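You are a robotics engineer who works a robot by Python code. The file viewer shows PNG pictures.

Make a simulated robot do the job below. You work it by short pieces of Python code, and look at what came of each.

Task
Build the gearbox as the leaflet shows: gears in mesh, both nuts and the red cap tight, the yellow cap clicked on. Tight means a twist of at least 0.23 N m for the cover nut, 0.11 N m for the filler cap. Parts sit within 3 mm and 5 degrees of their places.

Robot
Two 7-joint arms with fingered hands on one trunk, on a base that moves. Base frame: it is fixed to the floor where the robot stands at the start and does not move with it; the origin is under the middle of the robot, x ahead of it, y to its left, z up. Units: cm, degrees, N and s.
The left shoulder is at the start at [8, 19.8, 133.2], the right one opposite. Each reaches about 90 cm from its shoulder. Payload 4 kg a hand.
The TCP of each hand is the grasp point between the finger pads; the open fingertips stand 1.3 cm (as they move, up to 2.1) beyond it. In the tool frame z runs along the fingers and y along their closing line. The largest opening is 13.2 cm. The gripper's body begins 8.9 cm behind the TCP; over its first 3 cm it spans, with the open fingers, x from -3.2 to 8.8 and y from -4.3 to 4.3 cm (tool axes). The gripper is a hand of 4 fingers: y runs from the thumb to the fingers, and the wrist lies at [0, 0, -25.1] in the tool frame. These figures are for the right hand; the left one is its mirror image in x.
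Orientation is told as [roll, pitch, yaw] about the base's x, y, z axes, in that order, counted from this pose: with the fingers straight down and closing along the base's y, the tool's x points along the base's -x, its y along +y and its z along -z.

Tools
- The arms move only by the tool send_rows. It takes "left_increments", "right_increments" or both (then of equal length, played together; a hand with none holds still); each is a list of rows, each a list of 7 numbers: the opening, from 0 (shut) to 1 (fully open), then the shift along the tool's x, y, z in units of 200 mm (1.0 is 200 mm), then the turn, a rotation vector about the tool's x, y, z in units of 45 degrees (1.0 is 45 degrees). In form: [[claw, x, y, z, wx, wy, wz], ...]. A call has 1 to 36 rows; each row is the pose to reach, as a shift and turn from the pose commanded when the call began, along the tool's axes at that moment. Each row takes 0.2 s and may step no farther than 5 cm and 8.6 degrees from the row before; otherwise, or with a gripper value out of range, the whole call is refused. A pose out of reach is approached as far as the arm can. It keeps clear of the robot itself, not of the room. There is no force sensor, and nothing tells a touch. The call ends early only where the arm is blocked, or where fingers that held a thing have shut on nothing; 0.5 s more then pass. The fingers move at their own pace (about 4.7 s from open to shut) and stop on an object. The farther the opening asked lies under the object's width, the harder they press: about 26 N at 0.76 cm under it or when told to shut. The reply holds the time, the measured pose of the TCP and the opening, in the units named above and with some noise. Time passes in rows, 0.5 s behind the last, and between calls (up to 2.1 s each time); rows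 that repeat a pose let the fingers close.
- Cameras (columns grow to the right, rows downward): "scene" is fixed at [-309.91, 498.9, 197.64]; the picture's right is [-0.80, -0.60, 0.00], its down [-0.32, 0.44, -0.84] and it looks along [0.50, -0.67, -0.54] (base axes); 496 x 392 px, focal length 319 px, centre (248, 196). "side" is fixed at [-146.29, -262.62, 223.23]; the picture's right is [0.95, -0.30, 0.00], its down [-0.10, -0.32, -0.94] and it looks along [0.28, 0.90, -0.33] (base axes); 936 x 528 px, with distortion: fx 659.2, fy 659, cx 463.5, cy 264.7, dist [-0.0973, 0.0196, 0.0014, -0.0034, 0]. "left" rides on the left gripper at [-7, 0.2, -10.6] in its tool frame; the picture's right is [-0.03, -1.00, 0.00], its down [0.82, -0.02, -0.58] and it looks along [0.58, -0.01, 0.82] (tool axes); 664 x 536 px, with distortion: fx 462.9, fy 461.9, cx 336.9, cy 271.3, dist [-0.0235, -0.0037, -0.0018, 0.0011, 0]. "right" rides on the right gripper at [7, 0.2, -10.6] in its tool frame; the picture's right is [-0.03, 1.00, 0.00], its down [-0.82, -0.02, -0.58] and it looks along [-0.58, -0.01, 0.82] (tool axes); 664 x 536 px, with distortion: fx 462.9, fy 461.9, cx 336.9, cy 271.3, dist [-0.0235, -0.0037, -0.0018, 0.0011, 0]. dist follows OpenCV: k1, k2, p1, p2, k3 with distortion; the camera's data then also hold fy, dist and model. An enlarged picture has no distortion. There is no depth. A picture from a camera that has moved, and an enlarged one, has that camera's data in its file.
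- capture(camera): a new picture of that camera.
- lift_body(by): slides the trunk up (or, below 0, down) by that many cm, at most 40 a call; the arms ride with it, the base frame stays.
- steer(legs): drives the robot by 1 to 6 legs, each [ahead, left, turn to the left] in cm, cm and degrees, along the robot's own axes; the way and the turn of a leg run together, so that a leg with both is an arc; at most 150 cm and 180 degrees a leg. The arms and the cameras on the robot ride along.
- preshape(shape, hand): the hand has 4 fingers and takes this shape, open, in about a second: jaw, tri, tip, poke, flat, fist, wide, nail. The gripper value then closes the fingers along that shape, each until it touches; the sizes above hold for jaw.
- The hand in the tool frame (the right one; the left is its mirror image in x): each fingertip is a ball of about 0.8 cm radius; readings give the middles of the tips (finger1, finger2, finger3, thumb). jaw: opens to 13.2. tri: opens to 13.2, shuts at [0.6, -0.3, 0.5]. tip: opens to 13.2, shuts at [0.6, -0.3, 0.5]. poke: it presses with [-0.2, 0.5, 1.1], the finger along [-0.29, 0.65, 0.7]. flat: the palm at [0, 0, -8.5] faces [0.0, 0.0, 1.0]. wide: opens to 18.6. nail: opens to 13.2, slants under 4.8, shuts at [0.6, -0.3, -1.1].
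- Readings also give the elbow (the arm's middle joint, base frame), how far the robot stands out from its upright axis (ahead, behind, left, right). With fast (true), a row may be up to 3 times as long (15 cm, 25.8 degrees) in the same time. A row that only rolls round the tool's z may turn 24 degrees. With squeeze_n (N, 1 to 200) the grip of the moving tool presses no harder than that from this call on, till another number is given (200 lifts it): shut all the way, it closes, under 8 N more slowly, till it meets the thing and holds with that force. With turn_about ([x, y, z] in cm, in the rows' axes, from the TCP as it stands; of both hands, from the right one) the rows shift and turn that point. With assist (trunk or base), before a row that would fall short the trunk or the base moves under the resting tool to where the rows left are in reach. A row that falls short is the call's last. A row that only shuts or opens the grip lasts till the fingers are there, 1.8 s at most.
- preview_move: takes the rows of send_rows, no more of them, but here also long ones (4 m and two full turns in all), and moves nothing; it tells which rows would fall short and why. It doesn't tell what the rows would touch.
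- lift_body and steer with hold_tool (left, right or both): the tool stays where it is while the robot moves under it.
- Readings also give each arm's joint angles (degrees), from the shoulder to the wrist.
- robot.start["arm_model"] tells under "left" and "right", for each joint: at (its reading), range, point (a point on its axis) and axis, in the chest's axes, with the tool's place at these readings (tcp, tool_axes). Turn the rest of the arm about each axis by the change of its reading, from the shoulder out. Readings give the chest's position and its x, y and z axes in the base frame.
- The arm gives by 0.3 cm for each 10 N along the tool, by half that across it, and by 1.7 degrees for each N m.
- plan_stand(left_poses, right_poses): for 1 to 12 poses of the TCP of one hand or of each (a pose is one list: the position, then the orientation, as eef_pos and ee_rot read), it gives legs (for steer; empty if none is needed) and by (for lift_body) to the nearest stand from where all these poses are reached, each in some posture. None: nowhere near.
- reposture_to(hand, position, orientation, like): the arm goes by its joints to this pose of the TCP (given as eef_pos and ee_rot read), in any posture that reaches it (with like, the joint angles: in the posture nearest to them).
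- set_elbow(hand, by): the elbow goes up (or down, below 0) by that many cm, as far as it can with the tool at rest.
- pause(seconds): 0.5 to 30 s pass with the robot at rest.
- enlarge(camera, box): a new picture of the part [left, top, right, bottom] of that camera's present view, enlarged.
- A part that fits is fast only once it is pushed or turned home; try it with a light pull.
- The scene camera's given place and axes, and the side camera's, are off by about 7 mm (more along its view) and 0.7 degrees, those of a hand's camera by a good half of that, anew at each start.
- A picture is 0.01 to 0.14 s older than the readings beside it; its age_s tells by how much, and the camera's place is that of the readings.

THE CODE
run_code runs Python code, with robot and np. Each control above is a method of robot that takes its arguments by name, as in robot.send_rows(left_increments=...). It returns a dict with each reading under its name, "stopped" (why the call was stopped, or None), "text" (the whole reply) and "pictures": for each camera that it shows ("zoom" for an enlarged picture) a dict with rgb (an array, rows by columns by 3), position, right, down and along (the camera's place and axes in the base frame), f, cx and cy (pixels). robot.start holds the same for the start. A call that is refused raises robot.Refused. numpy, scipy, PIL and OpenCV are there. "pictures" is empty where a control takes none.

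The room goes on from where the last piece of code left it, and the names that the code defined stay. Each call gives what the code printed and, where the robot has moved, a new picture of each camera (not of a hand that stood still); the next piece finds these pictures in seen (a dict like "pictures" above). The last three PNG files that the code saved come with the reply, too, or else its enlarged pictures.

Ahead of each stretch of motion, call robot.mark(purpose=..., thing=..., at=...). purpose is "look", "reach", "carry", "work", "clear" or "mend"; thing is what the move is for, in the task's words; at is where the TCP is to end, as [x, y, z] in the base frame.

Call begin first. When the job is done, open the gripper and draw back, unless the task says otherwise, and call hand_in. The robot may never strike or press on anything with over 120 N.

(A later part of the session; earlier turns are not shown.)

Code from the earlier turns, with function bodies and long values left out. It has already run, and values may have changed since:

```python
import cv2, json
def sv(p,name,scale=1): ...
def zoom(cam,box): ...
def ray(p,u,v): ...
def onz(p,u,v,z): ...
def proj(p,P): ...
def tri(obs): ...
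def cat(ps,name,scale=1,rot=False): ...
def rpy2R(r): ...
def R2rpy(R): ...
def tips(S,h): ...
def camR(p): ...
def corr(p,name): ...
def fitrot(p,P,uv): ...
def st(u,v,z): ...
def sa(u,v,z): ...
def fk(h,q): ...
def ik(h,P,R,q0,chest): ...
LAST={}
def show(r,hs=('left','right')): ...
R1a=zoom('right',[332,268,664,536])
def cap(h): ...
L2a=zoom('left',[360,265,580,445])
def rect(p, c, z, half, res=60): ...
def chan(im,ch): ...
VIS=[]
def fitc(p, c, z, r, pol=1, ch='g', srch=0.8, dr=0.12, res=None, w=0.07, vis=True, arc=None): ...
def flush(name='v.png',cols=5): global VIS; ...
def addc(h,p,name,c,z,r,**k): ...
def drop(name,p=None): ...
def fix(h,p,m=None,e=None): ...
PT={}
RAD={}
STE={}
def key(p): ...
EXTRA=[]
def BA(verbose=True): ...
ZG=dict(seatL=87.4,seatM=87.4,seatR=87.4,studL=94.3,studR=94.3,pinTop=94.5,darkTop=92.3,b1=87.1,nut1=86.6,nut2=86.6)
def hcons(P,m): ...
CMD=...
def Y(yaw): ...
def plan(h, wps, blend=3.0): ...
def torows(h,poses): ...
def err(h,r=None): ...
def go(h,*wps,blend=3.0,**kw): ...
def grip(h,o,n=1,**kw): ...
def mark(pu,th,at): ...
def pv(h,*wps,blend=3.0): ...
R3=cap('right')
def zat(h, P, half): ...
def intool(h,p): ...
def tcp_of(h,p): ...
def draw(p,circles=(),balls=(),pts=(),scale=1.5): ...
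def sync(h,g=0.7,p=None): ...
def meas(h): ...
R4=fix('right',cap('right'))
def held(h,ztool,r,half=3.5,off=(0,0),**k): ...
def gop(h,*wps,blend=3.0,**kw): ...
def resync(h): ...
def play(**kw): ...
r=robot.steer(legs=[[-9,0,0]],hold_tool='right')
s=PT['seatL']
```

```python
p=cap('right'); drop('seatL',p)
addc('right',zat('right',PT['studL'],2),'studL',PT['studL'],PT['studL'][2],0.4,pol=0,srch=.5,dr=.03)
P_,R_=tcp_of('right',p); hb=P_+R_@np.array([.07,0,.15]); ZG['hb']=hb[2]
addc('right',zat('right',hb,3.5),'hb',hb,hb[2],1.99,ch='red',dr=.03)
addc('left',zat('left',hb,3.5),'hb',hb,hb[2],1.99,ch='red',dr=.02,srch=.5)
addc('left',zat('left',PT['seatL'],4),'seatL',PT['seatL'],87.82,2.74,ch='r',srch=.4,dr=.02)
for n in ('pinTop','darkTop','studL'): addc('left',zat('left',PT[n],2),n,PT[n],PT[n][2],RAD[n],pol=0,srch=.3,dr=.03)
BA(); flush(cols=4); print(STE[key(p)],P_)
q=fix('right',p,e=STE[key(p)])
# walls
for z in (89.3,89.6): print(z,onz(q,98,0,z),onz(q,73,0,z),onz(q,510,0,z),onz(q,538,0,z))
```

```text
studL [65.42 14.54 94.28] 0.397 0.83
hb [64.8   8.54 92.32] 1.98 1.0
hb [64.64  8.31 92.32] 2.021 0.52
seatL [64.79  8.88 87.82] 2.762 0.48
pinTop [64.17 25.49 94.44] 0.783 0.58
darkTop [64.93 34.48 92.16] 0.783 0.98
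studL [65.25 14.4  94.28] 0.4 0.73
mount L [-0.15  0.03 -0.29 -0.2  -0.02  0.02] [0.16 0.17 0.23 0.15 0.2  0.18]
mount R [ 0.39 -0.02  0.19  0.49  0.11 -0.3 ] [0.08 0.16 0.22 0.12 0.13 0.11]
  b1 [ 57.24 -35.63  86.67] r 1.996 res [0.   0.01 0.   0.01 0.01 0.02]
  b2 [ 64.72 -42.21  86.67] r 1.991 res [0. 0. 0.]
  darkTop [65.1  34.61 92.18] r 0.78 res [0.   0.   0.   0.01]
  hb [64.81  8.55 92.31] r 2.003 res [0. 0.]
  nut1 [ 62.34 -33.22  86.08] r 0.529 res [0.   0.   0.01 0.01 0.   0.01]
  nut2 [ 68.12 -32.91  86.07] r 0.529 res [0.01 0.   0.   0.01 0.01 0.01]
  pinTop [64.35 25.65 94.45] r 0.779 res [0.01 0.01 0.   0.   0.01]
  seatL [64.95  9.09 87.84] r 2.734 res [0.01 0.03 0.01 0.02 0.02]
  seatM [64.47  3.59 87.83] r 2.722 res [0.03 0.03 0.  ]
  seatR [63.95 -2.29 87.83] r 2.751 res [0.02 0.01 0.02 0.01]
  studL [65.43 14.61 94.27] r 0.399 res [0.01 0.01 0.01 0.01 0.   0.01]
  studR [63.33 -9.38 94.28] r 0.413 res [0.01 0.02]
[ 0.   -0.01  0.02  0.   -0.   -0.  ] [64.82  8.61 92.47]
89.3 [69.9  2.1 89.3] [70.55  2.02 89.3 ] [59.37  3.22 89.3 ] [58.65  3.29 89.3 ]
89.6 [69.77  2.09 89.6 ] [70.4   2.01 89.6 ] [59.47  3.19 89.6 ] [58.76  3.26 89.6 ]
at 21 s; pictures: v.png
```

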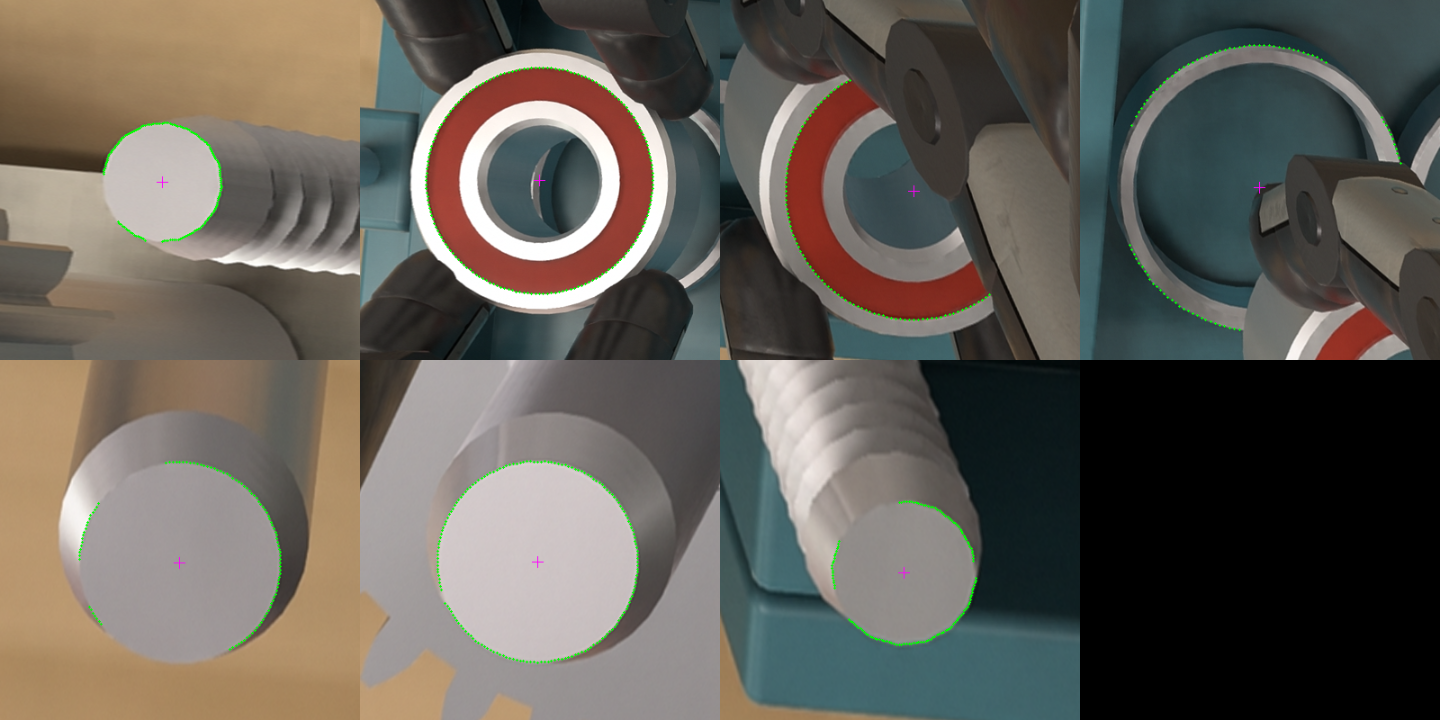

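```python
CMD['right'][0]=np.array([64.81,8.63,92.44])
OFFB=PT['hb']-CMD['right'][0]; print(OFFB)
t=PT['seatL']-OFFB+[0,0,1.4]
go('right',(t+[0,0,1.2],None,None,1.2),(t-[0,0,.4],None,None,.45),blend=2)
meas('right'); held('right',0.15,RAD['b2'],ch='red',dr=.05); VIS.clear()
cat([zat('left',[64.9,8.9,88.5],4.5),zat('side',[64.9,8.9,89],6)],'a.png')
```

```text
[-0.   -0.08 -0.13]
t=23.0 n=7 right at [65.06, 9.49, 89.43] [0.2, -0.1, 85.2] err [0.11 0.32 0.47] [0.12 0.19 0.2 ] w 3.01 q [-36.3, 11.0, 38.4, 49.5, 137.8, 122.5, -1.2]
dev [0.11 0.3  0.53] [0.1  0.14 0.23]
in tool (by z) [0.06 0.02 0.15] r 1.985 1.0 (by size) [0.05 0.02 0.18]
at 23 s; pictures: scene, right, side, a.png
```

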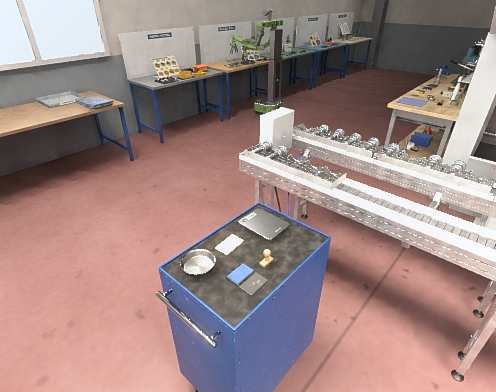

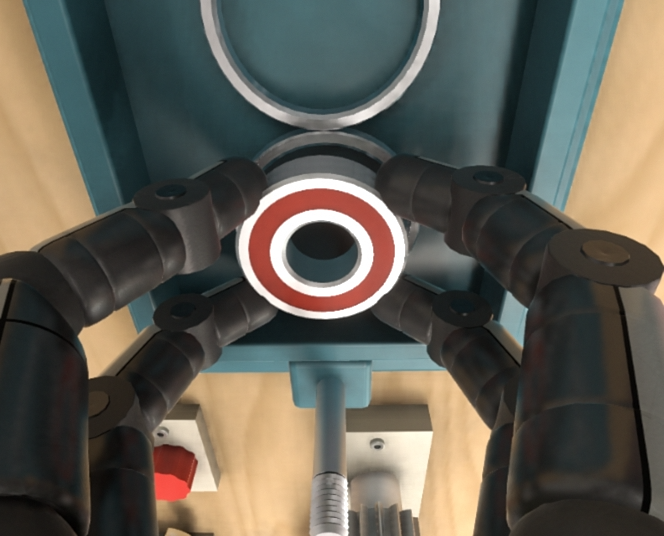

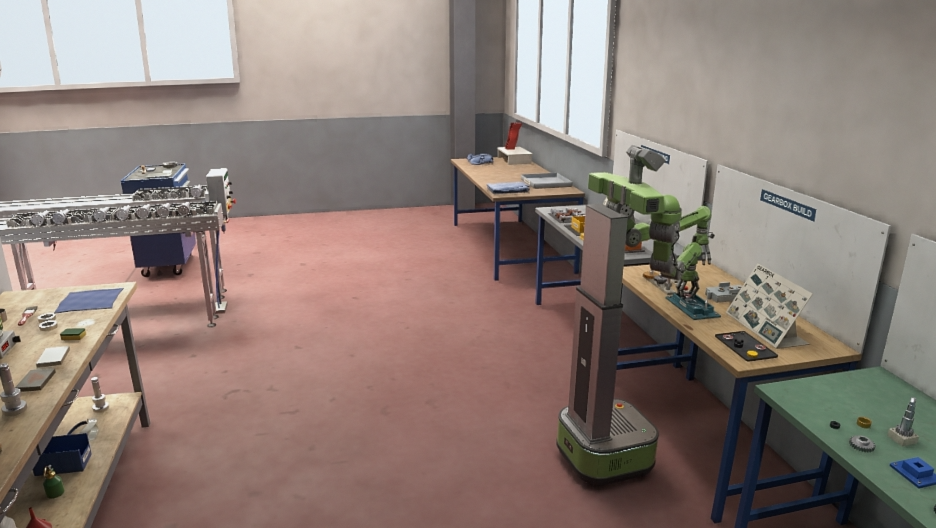

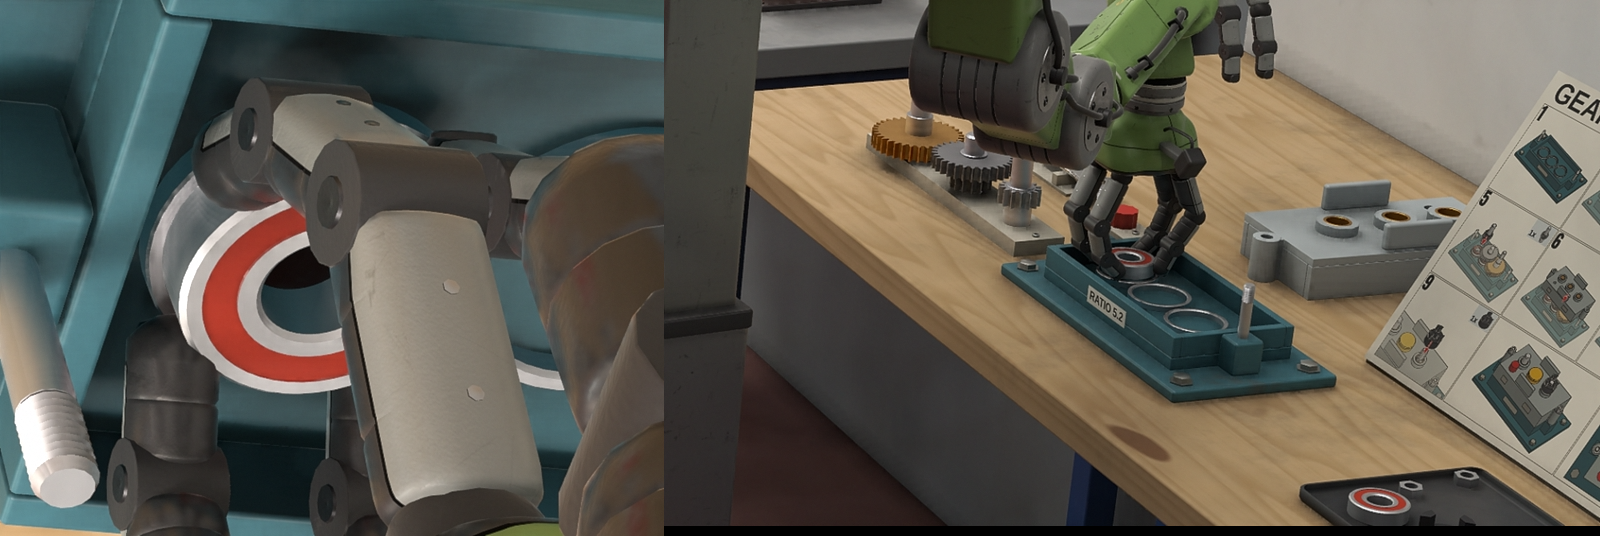

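```python
def newpt(name,z):
    drop(name); PT.pop(name,None); RAD.pop(name,None); ZG[name]=z
p=cap('right'); P_,R_=tcp_of('right',p); hb=P_+R_@np.array([.07,0,.15]); newpt('hb2',hb[2])
addc('right',zat('right',hb,3.5),'hb2',hb,hb[2],1.99,ch='red',dr=.03)
addc('left',zat('left',hb,3.5),'hb2',hb,hb[2],1.99,ch='red',dr=.02,srch=.5)
addc('right',zat('right',PT['seatM'],4),'seatM',PT['seatM'],87.83,2.73,ch='r',srch=.4,dr=.02)
for n in ('pinTop','darkTop','studL'): addc('left',zat('left',PT[n],2),n,PT[n],PT[n][2],RAD[n],pol=0,srch=.3,dr=.03,vis=False)
BA(['hb2','seatL','seatM']); print(STE[key(p)],P_)
q=fix('right',zat('right',hb,4),e=STE[key(p)])
cat([draw(q,circles=[(PT['seatL'],2.73),(PT['seatL'],2.47),(PT['hb2']-[0,0,1.3],2.35)])],'a.png'); flush()
print(LAST['chest position'],LAST['chest axes'],LAST['trunk travel left (down, up)'])
```

```text
hb2 [65.04  9.38 89.41] 1.985 1.0
hb2 [65.13  9.36 89.41] 1.991 0.49
seatM [64.43  3.71 87.83] 2.751 0.5
pinTop [64.27 25.68 94.45] 0.78 0.59
darkTop [65.03 34.64 92.18] 0.78 0.99
studL [65.35 14.63 94.27] 0.399 0.76
mount L [-0.2   0.03 -0.29 -0.19 -0.02  0.01] [0.16 0.17 0.23 0.15 0.2  0.18]
mount R [ 0.36 -0.03  0.19  0.46  0.14 -0.31] [0.08 0.16 0.22 0.11 0.12 0.1 ]
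  hb2 [65.08  9.36 89.31] r 1.996 res [0.01 0.01]
  seatL [64.94  9.15 87.85] r 2.733 res [0.01 0.03 0.01 0.02 0.02]
  seatM [64.46  3.64 87.85] r 2.726 res [0.03 0.03 0.01 0.  ]
[ 0.02 -0.05 -0.03 -0.01 -0.   -0.  ] [65.06  9.45 89.56]
[17.6, 0.04, 138.1] [[1.0, 0.0013, -0.0022], [-0.0013, 1.0, -0.0006], [0.0022, 0.0006, 1.0]] [-79.1, 4.9]
at 23 s; pictures: a.png, v.png
```

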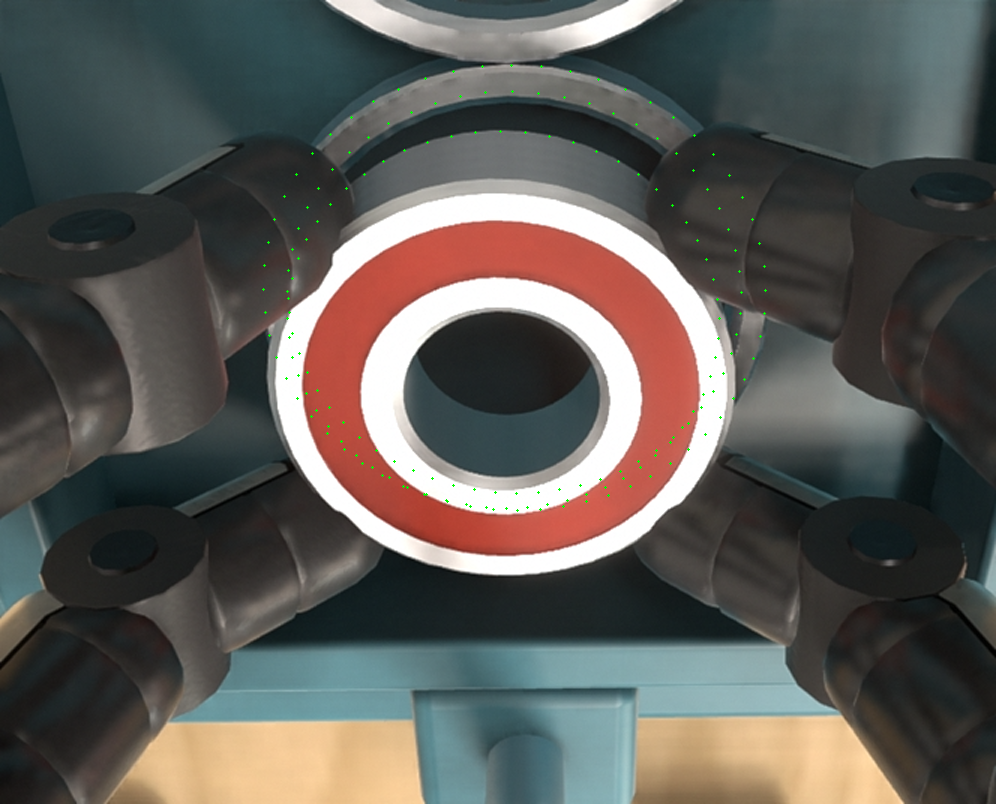

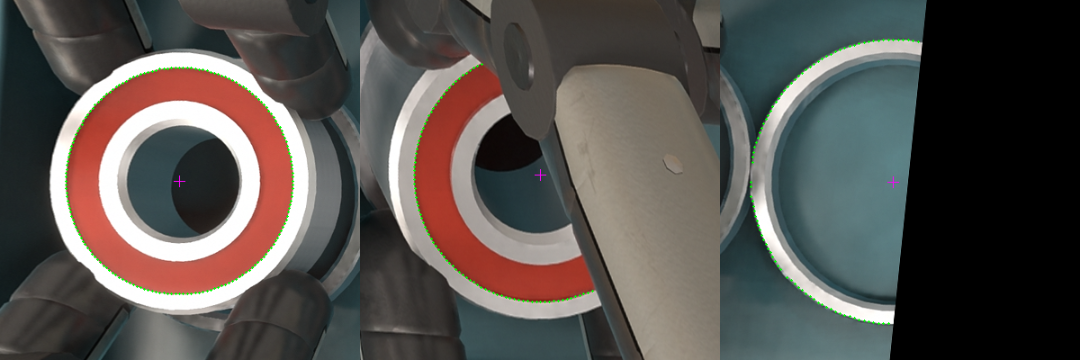

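```python
c=CMD['right'][0].copy()
go('right',(c+[-.14,-.23,.05],None,None,.2),(c+[-.14,-.23,-.3],None,None,.2),blend=1)
meas('right')
def both_b(name):
    p=cap('right'); P_,R_=tcp_of('right',p); hb=P_+R_@np.array([.07,0,.15]); newpt(name,hb[2])
    a=zat('right',hb,3.5); b=zat('left',hb,3.5)
    A=fitc(a,hb,hb[2],1.99,ch='red',dr=.08); B=fitc(b,hb,hb[2],1.99,ch='red',dr=.04,srch=.8)
    print(tri([(a,*proj(a,A[0])[0]),(b,*proj(b,B[0])[0])]),A[1:],B[1:])
both_b('x'); flush()
```

```text
t=24.3 n=4 right at [65.01, 9.44, 89.42] [0.0, -0.3, 85.2] err [0.2  0.5  0.76] [ 0.3  -0.03  0.2 ] w 3.02 q [-36.2, 10.8, 38.3, 49.8, 138.0, 122.3, -1.2]
dev [0.23 0.49 0.8 ] [ 0.3  -0.    0.17]
(array([65.09,  9.27, 89.42]), [0.06, 0.06]) (np.float64(1.987060146200156), np.float64(1.0)) (np.float64(1.9926231192684005), np.float64(0.5))
at 24 s; pictures: scene, side, v.png
```

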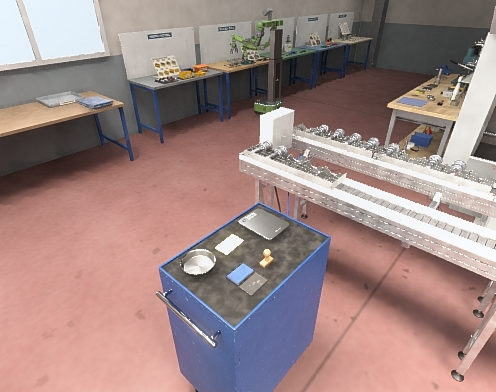

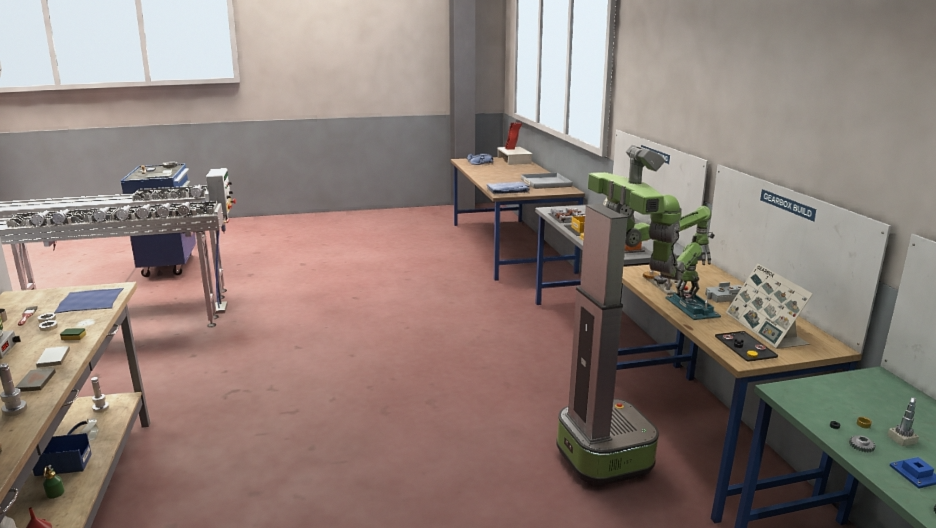

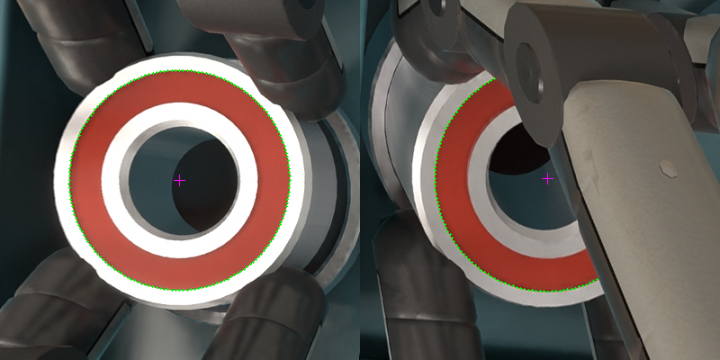

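```python
mark('mend','bearing',CMD['right'][0]+[0,0,.9])
c=CMD['right'][0].copy()
go('right',(c+[0,0,.9],None,None,.5),blend=1)
meas('right'); both_b('x'); VIS.clear()
print(LAST['chest position'],LAST['chest axes'],LAST['trunk travel left (down, up)'])
```

```text
t=25.4 n=3 right at [64.86, 9.28, 89.5] [0.2, 0.0, 85.1] err [ 0.05  0.34 -0.06] [0.02 0.2  0.1 ] w 2.99 q [-36.3, 10.0, 39.4, 50.2, 137.0, 123.7, -1.9]
dev [0.03 0.37 0.04] [0.03 0.21 0.19]
(array([64.88,  9.14, 89.6 ]), [0.1, 0.1]) (np.float64(1.984085366029089), np.float64(1.0)) (np.float64(2.0036346294515748), np.float64(0.49))
[17.82, 0.13, 138.13] [[1.0, 0.0013, -0.0028], [-0.0013, 1.0, -0.0008], [0.0028, 0.0008, 1.0]] [-79.1, 4.9]
at 25 s; pictures: scene, side, 219_zoom.png, 221_zoom.png
```

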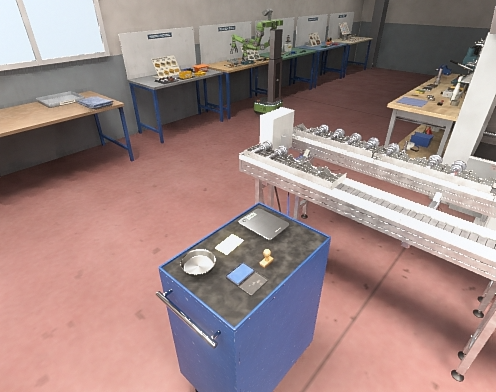

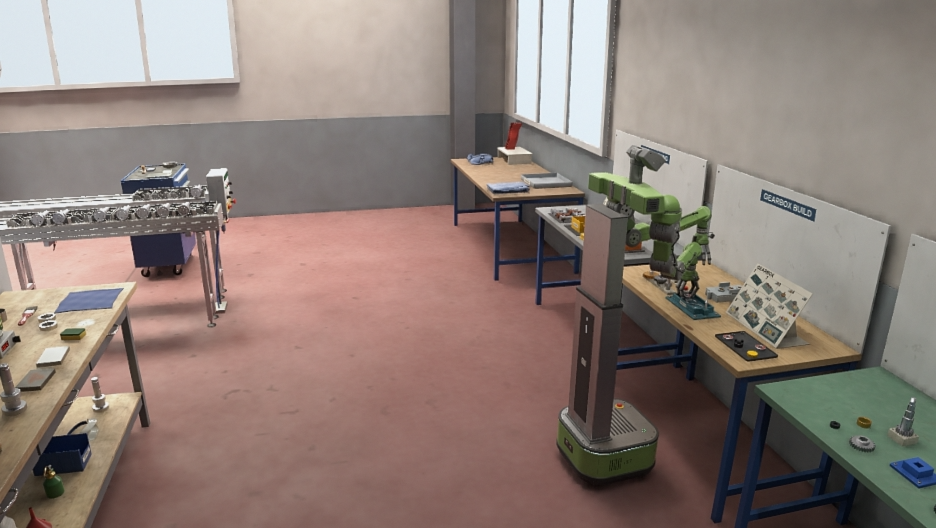

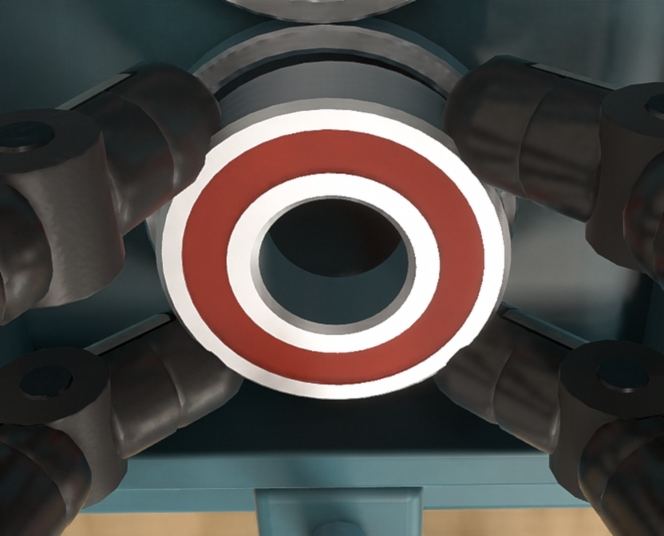

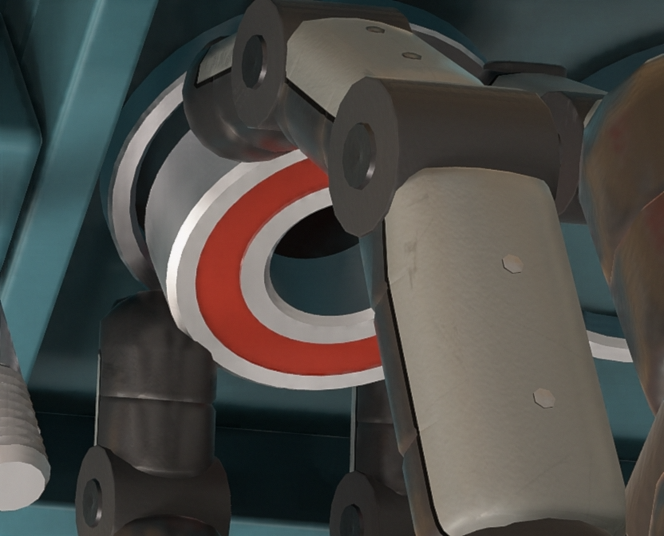

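```python
CMD['right'][0]=CMD['right'][0]+[.04,.35,0]
c=CMD['right'][0].copy()
mark('carry','bearing',c+[0,0,-.6])
go('right',(c+[.05,-.02,-.62],None,None,.3),blend=1)
meas('right'); both_b('x'); VIS.clear()
```

```text
t=26.5 n=3 right at [64.85, 9.3, 89.4] [0.3, -0.3, 85.3] err [-0.05  0.03  0.46] [0.32 0.27 0.3 ] w 2.99 q [-36.1, 10.3, 38.7, 50.1, 137.7, 122.8, -1.5]
dev [ 0.01 -0.03  0.46] [0.24 0.22 0.24]
(array([64.97,  9.07, 89.32]), [0.01, 0.01]) (np.float64(1.9870454016910009), np.float64(1.0)) (np.float64(2.0023379542554847), np.float64(0.51))
at 26 s; pictures: scene, side, 227_zoom.png, 229_zoom.png
```

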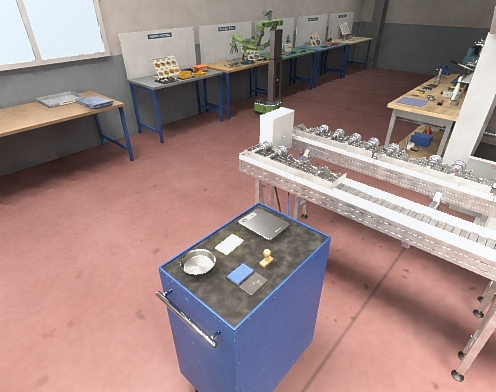

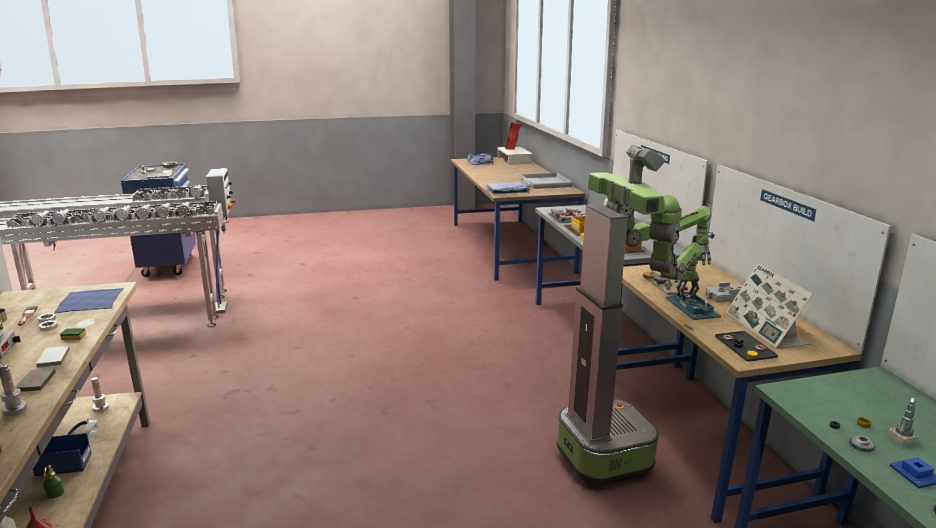

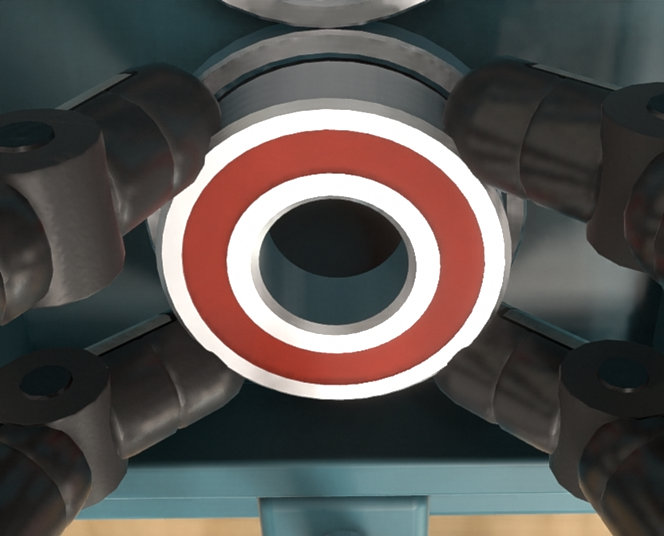

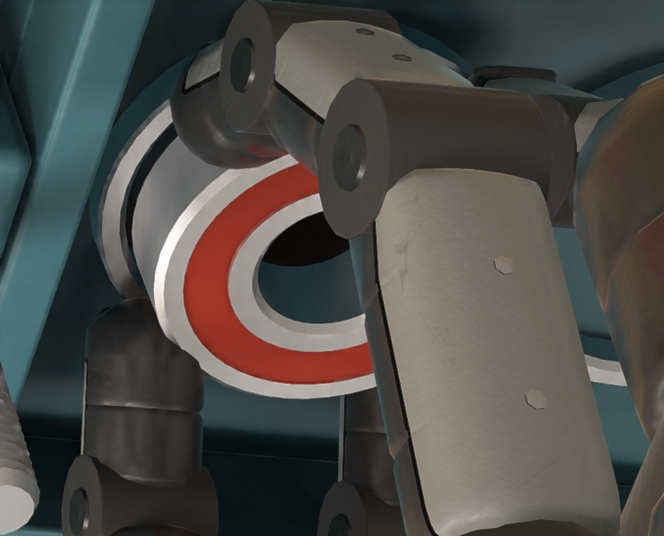

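```python
tp=tips(LAST,'right'); print(tp)
a=zat('left',[65,9.1,88.6],4); b=zat('right',[65,8,88.6],4); c_=zat('side',[65,9.1,88.6],3)
cat([draw(a,balls=[(t,.8) for t in tp],circles=[(PT['seatL'],2.73)],scale=1.35),draw(b,balls=[(t,.8) for t in tp],circles=[(PT['seatL'],2.73)],scale=1.35)],'a.png')
sv(c_,'b.png',1.8)
```

```text
[[62.53  7.69 88.98]
 [62.91 11.35 89.03]
 [67.14 11.08 89.03]
 [66.77  7.23 89.02]]
at 26 s; pictures: a.png, b.png
```

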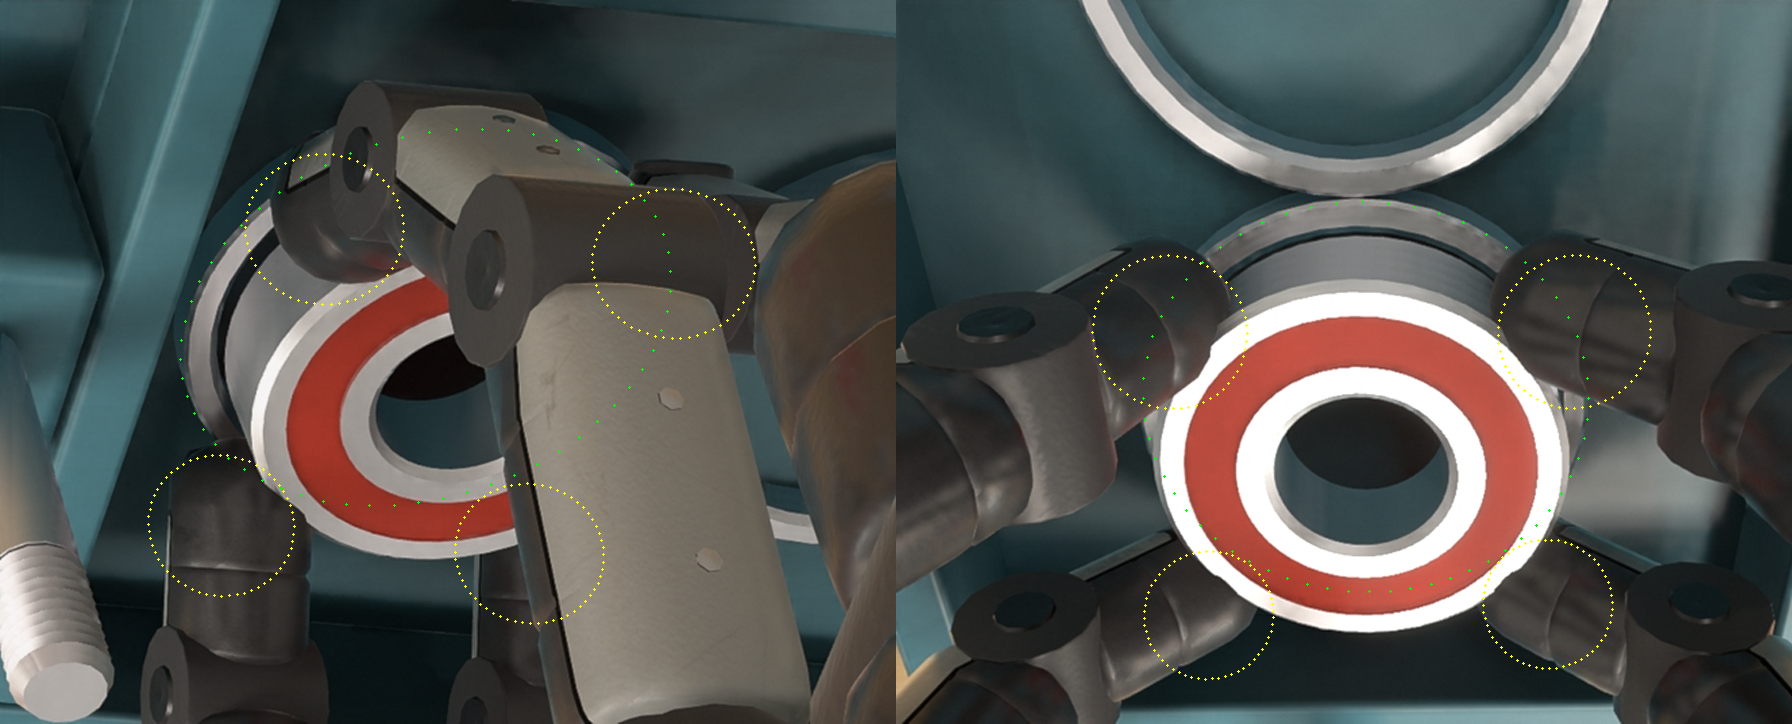

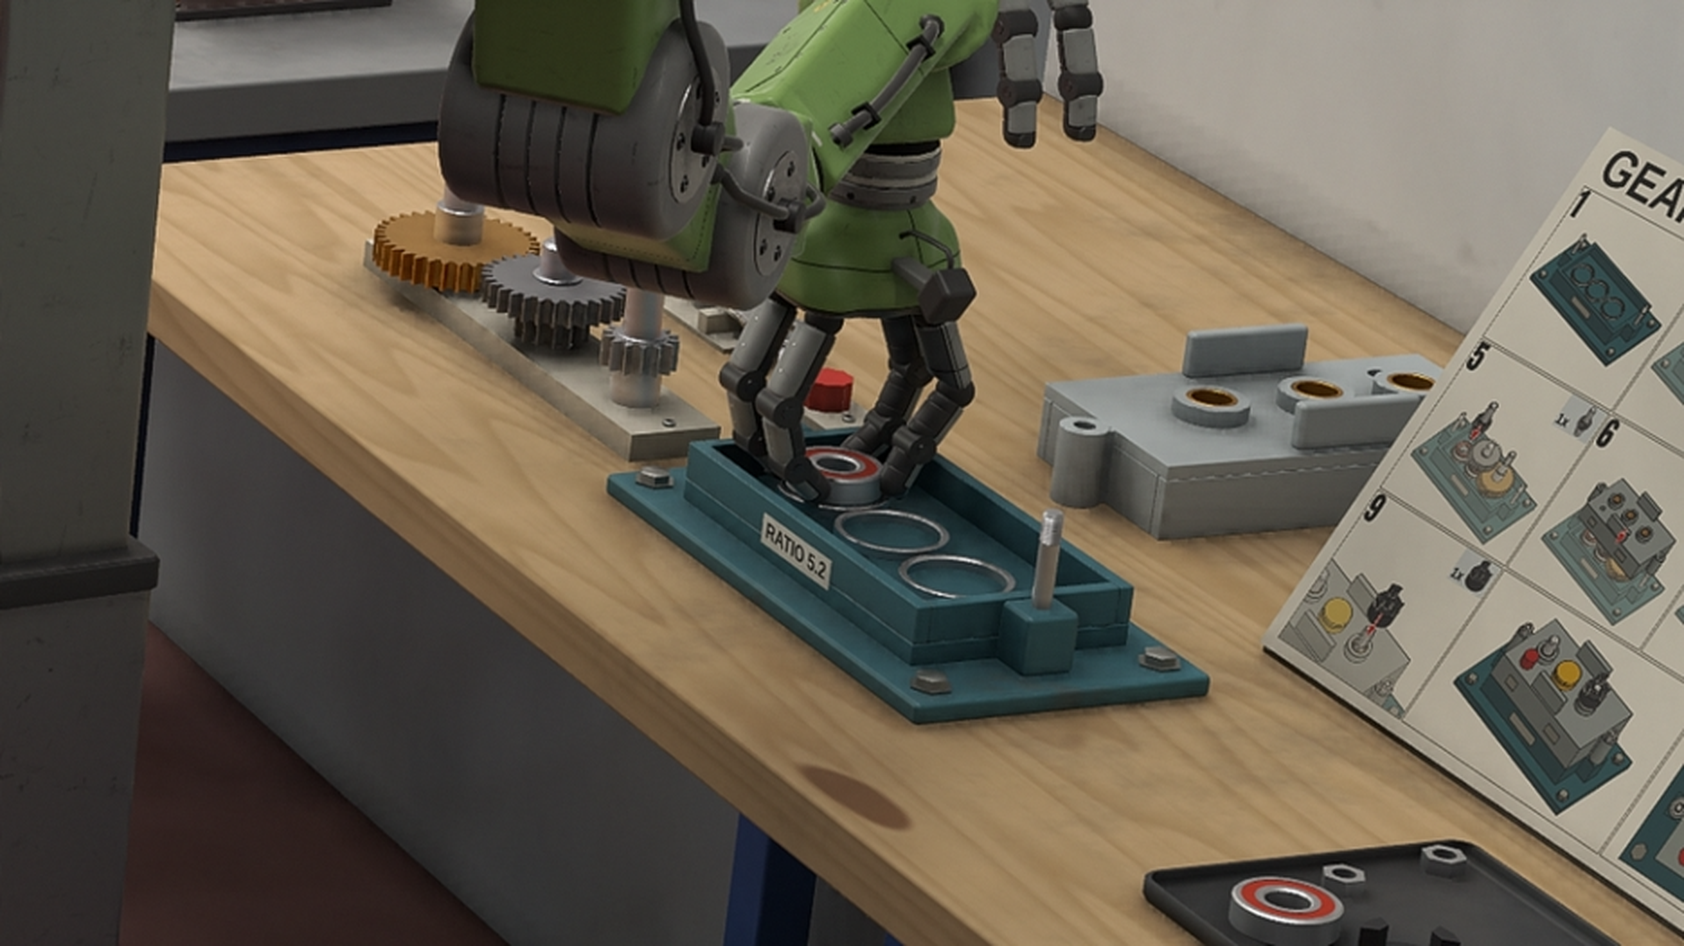

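```python
c=CMD['right'][0].copy(); Rr=CMD['right'][1]
play(right=[(c+[0,0,.3],Rr,2.6),(c+[0,0,.35],Rr,4.2),(c+[0,0,.35],Rr,4.2),(c+[0,0,.35],Rr,4.2)])
meas('right'); print(LAST['right_fingertips'])
EXTRA.append(lambda P,m:(P['seatL'][2]-88.15)/.05)
for k in ZG: ZG[k]+=.3
BA()
cat([zat('left',[65,9.1,88.6],4),zat('right',[65,8,88.6],4)],'a.png')
```

```text
t=28.4 n=4 right at [64.95, 9.18, 89.28] [0.3, 0.0, 85.2] err [ 0.05 -0.09 -0.01] [0.03 0.3  0.2 ] w 4.22 q [-36.2, 10.3, 38.8, 50.0, 137.4, 123.0, -1.6]
dev [ 0.07 -0.1   0.02] [0.03 0.25 0.24]
[[1.7, 2.83, 0.5], [-1.82, 2.95, 0.51], [-1.71, -2.88, 0.45], [1.95, -2.95, 0.5]]
mount L [-0.2   0.18 -0.52 -0.21 -0.    0.03] [0.16 0.11 0.12 0.15 0.2  0.18]
mount R [ 0.36  0.13 -0.03  0.45  0.14 -0.3 ] [0.08 0.09 0.1  0.11 0.12 0.1 ]
  b1 [ 57.25 -35.63  86.95] r 1.995 res [0.01 0.01 0.   0.01 0.01 0.02]
  b2 [ 64.73 -42.21  86.95] r 1.99 res [0. 0. 0.]
  darkTop [65.1  34.64 92.48] r 0.779 res [0.   0.01 0.   0.01 0.  ]
  hb [64.8   8.6  92.61] r 2.002 res [0. 0.]
  hb2 [65.09  9.35 89.6 ] r 1.995 res [0.01 0.01]
  nut1 [ 62.35 -33.21  86.36] r 0.528 res [0.   0.   0.01 0.01 0.   0.01]
  nut2 [ 68.13 -32.91  86.36] r 0.529 res [0.01 0.   0.01 0.01 0.01 0.01]
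  pinTop [64.35 25.69 94.74] r 0.778 res [0.   0.01 0.   0.01 0.01 0.  ]
  seatL [64.95  9.14 88.14] r 2.731 res [0.01 0.03 0.01 0.02 0.02]
  seatM [64.47  3.64 88.14] r 2.724 res [0.03 0.03 0.01 0.  ]
  seatR [63.95 -2.3  88.14] r 2.747 res [0.02 0.01 0.02 0.01]
  studL [65.43 14.67 94.58] r 0.398 res [0.01 0.01 0.01 0.01 0.   0.01 0.01]
  studR [63.33 -9.39 94.58] r 0.412 res [0.02 0.02]
at 28 s; pictures: scene, right, side, a.png
```

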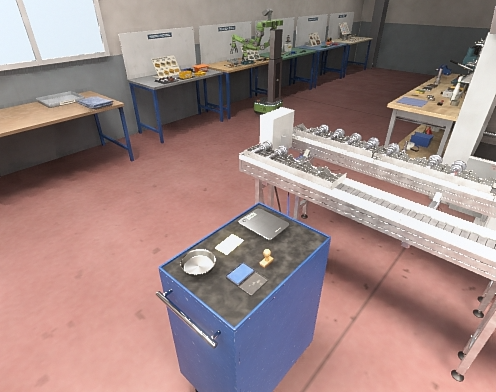

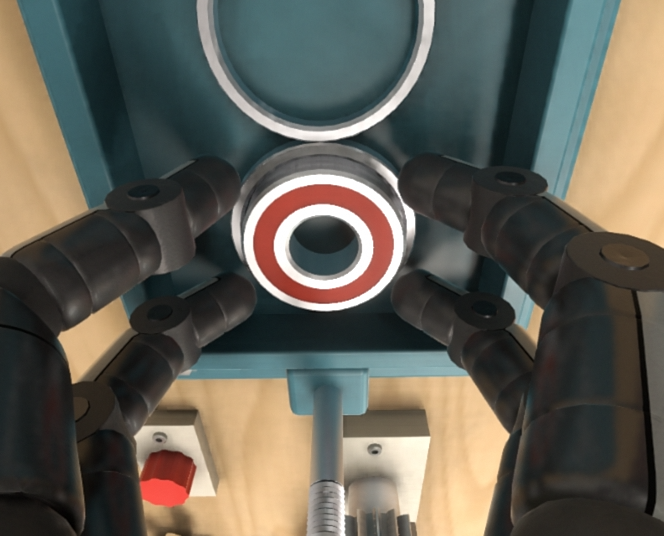

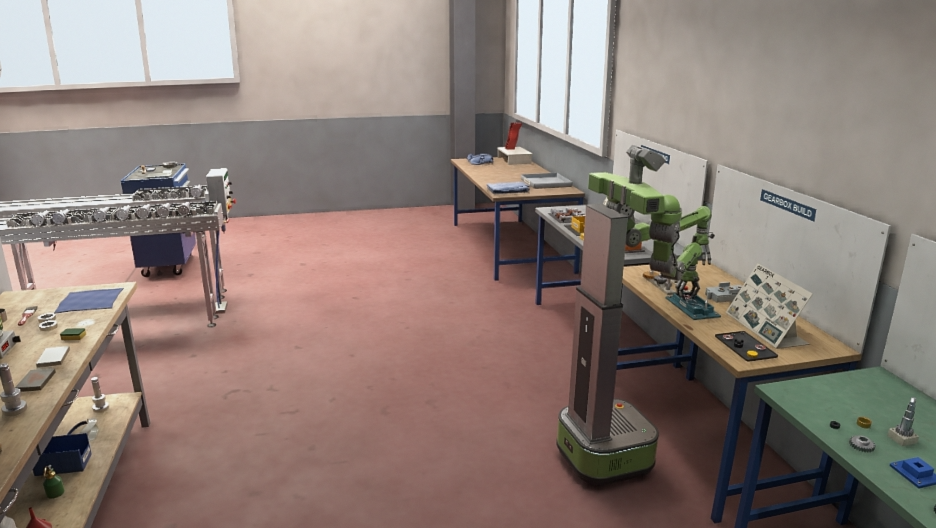

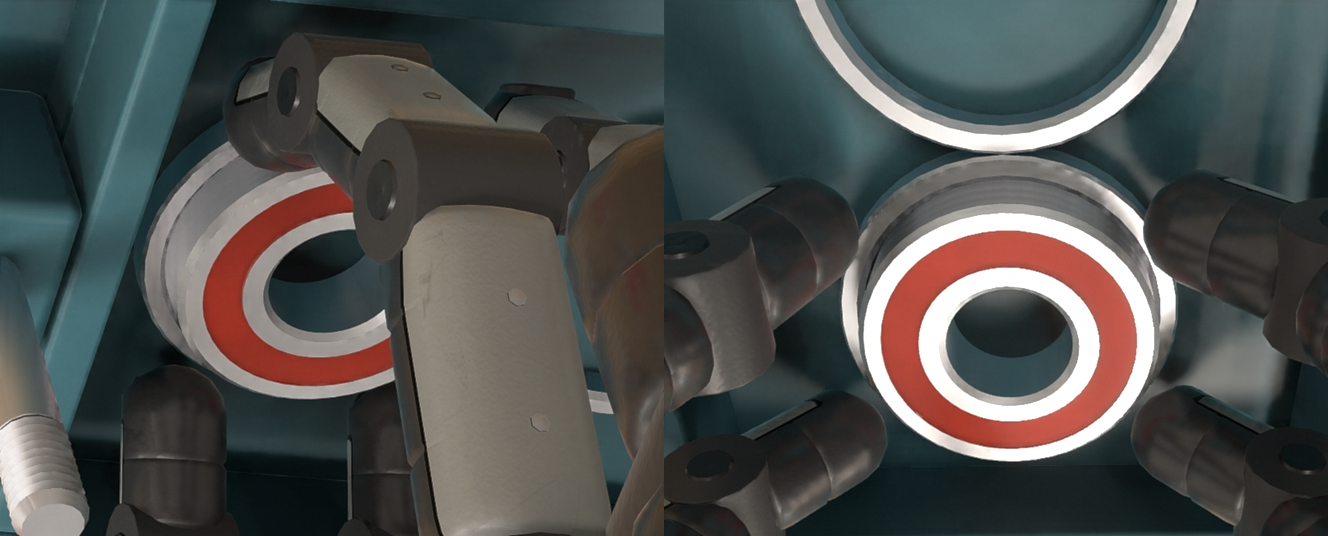

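```python
def bsize(h,c,z,r=1.992,vis=True,**k):
    q=zat(h,[c[0],c[1],z],r+1.5); kk=dict(ch='red',dr=.1,srch=1.0); kk.update(k); C,rr,ql=fitc(q,c,z,r,vis=vis,**kk); C2=q['position']+(C-q['position'])*r/rr
    o=q['position']; d=C-o; tt=np.dot((np.array(c[:2])-o[:2]),d[:2])/np.dot(d[:2],d[:2])
    print('by size',C2,ql,'on axis',o+tt*d); return C2
bsize('right',PT['seatL'],89); bsize('left',PT['seatL'],89)
q=fix('right',R1a); VIS.append(cv2.resize(rect(q,PT['seatR'],88.14,4.5,40),(360,360))); print(q['position'])
q=fix('left',L2a); VIS.append(cv2.resize(rect(q,PT['seatL'],88.14,4.5,40),(360,360))); print(q['position'])
flush()
```

```text
by size [64.97  9.23 88.91] 1.0 on axis [64.95  9.14 89.04]
by size [65.    9.14 89.03] 0.57 on axis [64.97  9.12 88.99]
[ 27.81 -17.04 115.53]
[ 95.71  22.27 115.6 ]
at 28 s; pictures: v.png
```

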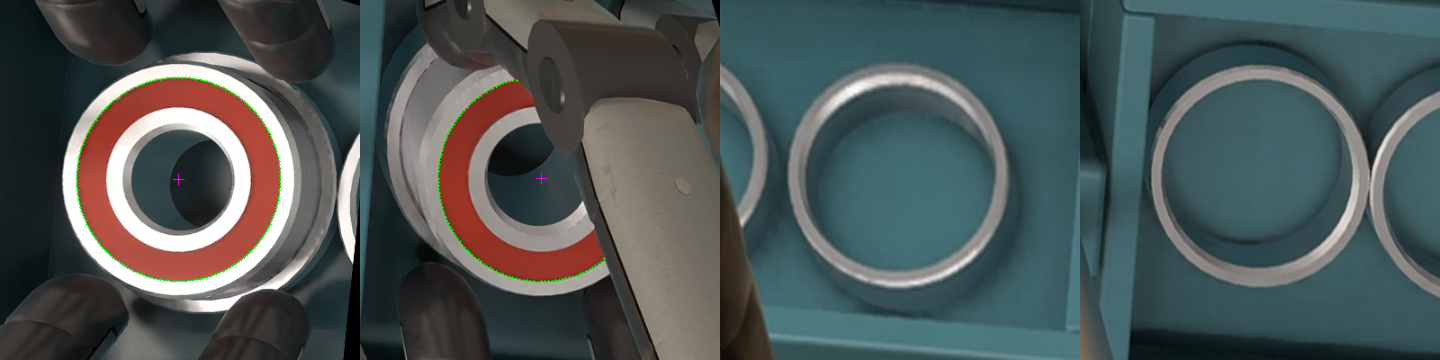

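```python
def fx(h,p): return fix(h,p,e=STE.get(key(p)))
a=fitc(fx('right',R3),(64.9,-49.5),86.95,1.992,ch='red',srch=.5,dr=.01); b=fitc(fx('right',R4),(64.9,-49.5),86.95,1.992,ch='red',srch=.5,dr=.01); print(a,b); VIS.clear()
b3=(a[0]+[0,a[1]-1.992,0]+b[0]+[0,b[1]-1.992,0])/2; print(b3)
assert np.linalg.norm(b3[:2]-[64.9,-49.5])<.3
c=CMD['right'][0].copy()
mark('reach','bearing',[b3[0],b3[1],87])
gop('right',(c+[0,0,3.5],None,4.2,2),([65,3,97],None,4.8),([64.5,-15,97.5],),([b3[0],b3[1]+1,92],),([b3[0],b3[1],89.5],None,None,2),([b3[0],b3[1],87.0],None,None,1.2))
meas('right'); held('right',0.05,1.992,ch='red',dr=.05); flush()
```

```text
(array([ 64.9 , -49.5 ,  86.95]), np.float64(1.9826109639258065), np.float64(0.29)) (array([ 64.93, -49.5 ,  86.95]), np.float64(1.991670234032376), np.float64(0.3))
[ 64.91 -49.5   86.95]
t=32.8 n=20 right at [65.14, -49.95, 87.31] [-0.1, 0.1, 85.2] err [ 0.23 -0.45  0.31] [-0.11 -0.09  0.2 ] w 4.69 q [37.5, 10.9, 44.0, 36.9, 143.6, 111.7, -69.1]
dev [ 0.19 -0.4   0.43] [-0.12 -0.11  0.23]
in tool (by z) [-0.1   0.3   0.05] r 1.897 1.0 (by size) [-0.45  0.29  0.59]
at 33 s; pictures: scene, right, side, v.png
```

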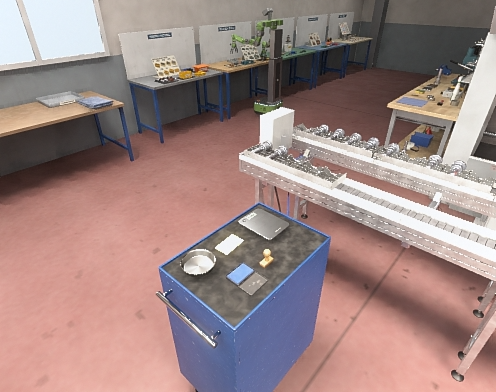

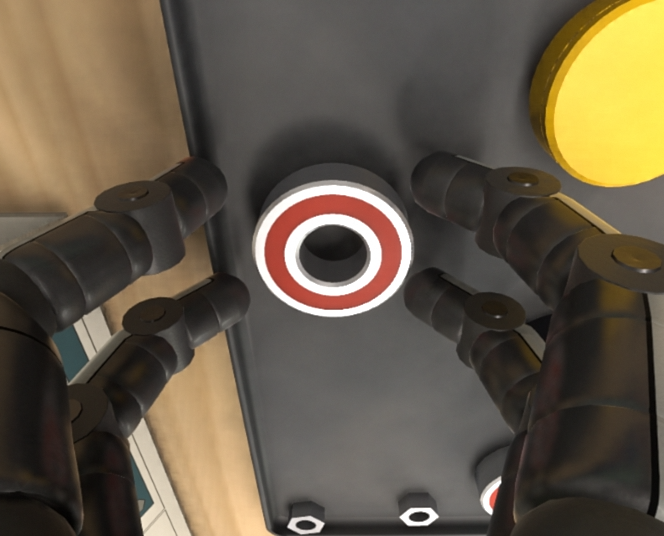

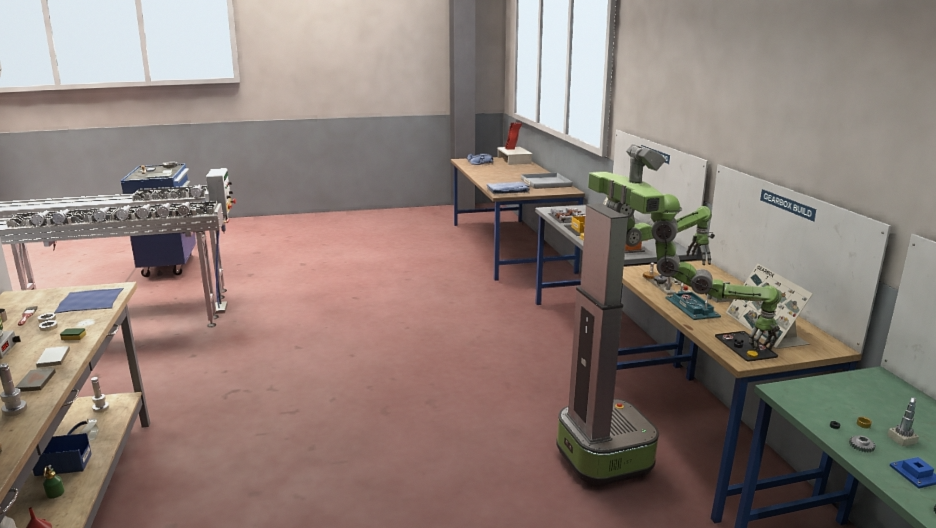

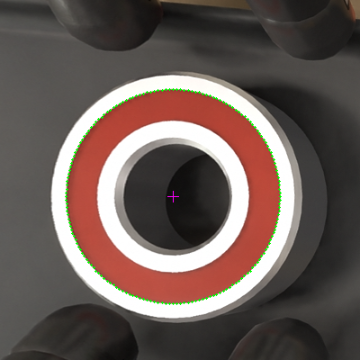

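```python
def settle(h,t=0.5):
    r=robot.pause(seconds=t); LAST.update({k:v for k,v in r.items() if k!='pictures'}); print('t',r['time_s'],r['chest position'],r['chest axes'][0],r['chest axes'][2]); return meas(h)
print(LAST['chest position'],LAST['chest axes'],LAST['right_fingertips'])
settle('right')
YELV=zat('right',[57.3,-53,87],4)
sv(zat('side',[65,-49.5,87],3),'a.png',1.6); sv(zat('right',[67.5,-50,86.5],4),'b.png')
```

```text
[17.69, -0.01, 138.47] [[1.0, 0.0013, -0.002], [-0.0013, 1.0, 0.0001], [0.002, -0.0001, 1.0]] [[1.78, 3.23, 0.49], [-1.79, 3.2, 0.66], [-1.86, -2.94, 0.43], [1.81, -3.22, 0.66]]
t 33.3 [17.72, -0.02, 138.46] [1.0, 0.0014, -0.0021] [0.0021, -0.0002, 1.0]
dev [ 0.21 -0.38  0.42] [-0.12 -0.2   0.25]
at 33 s; pictures: scene, side, a.png, b.png
```

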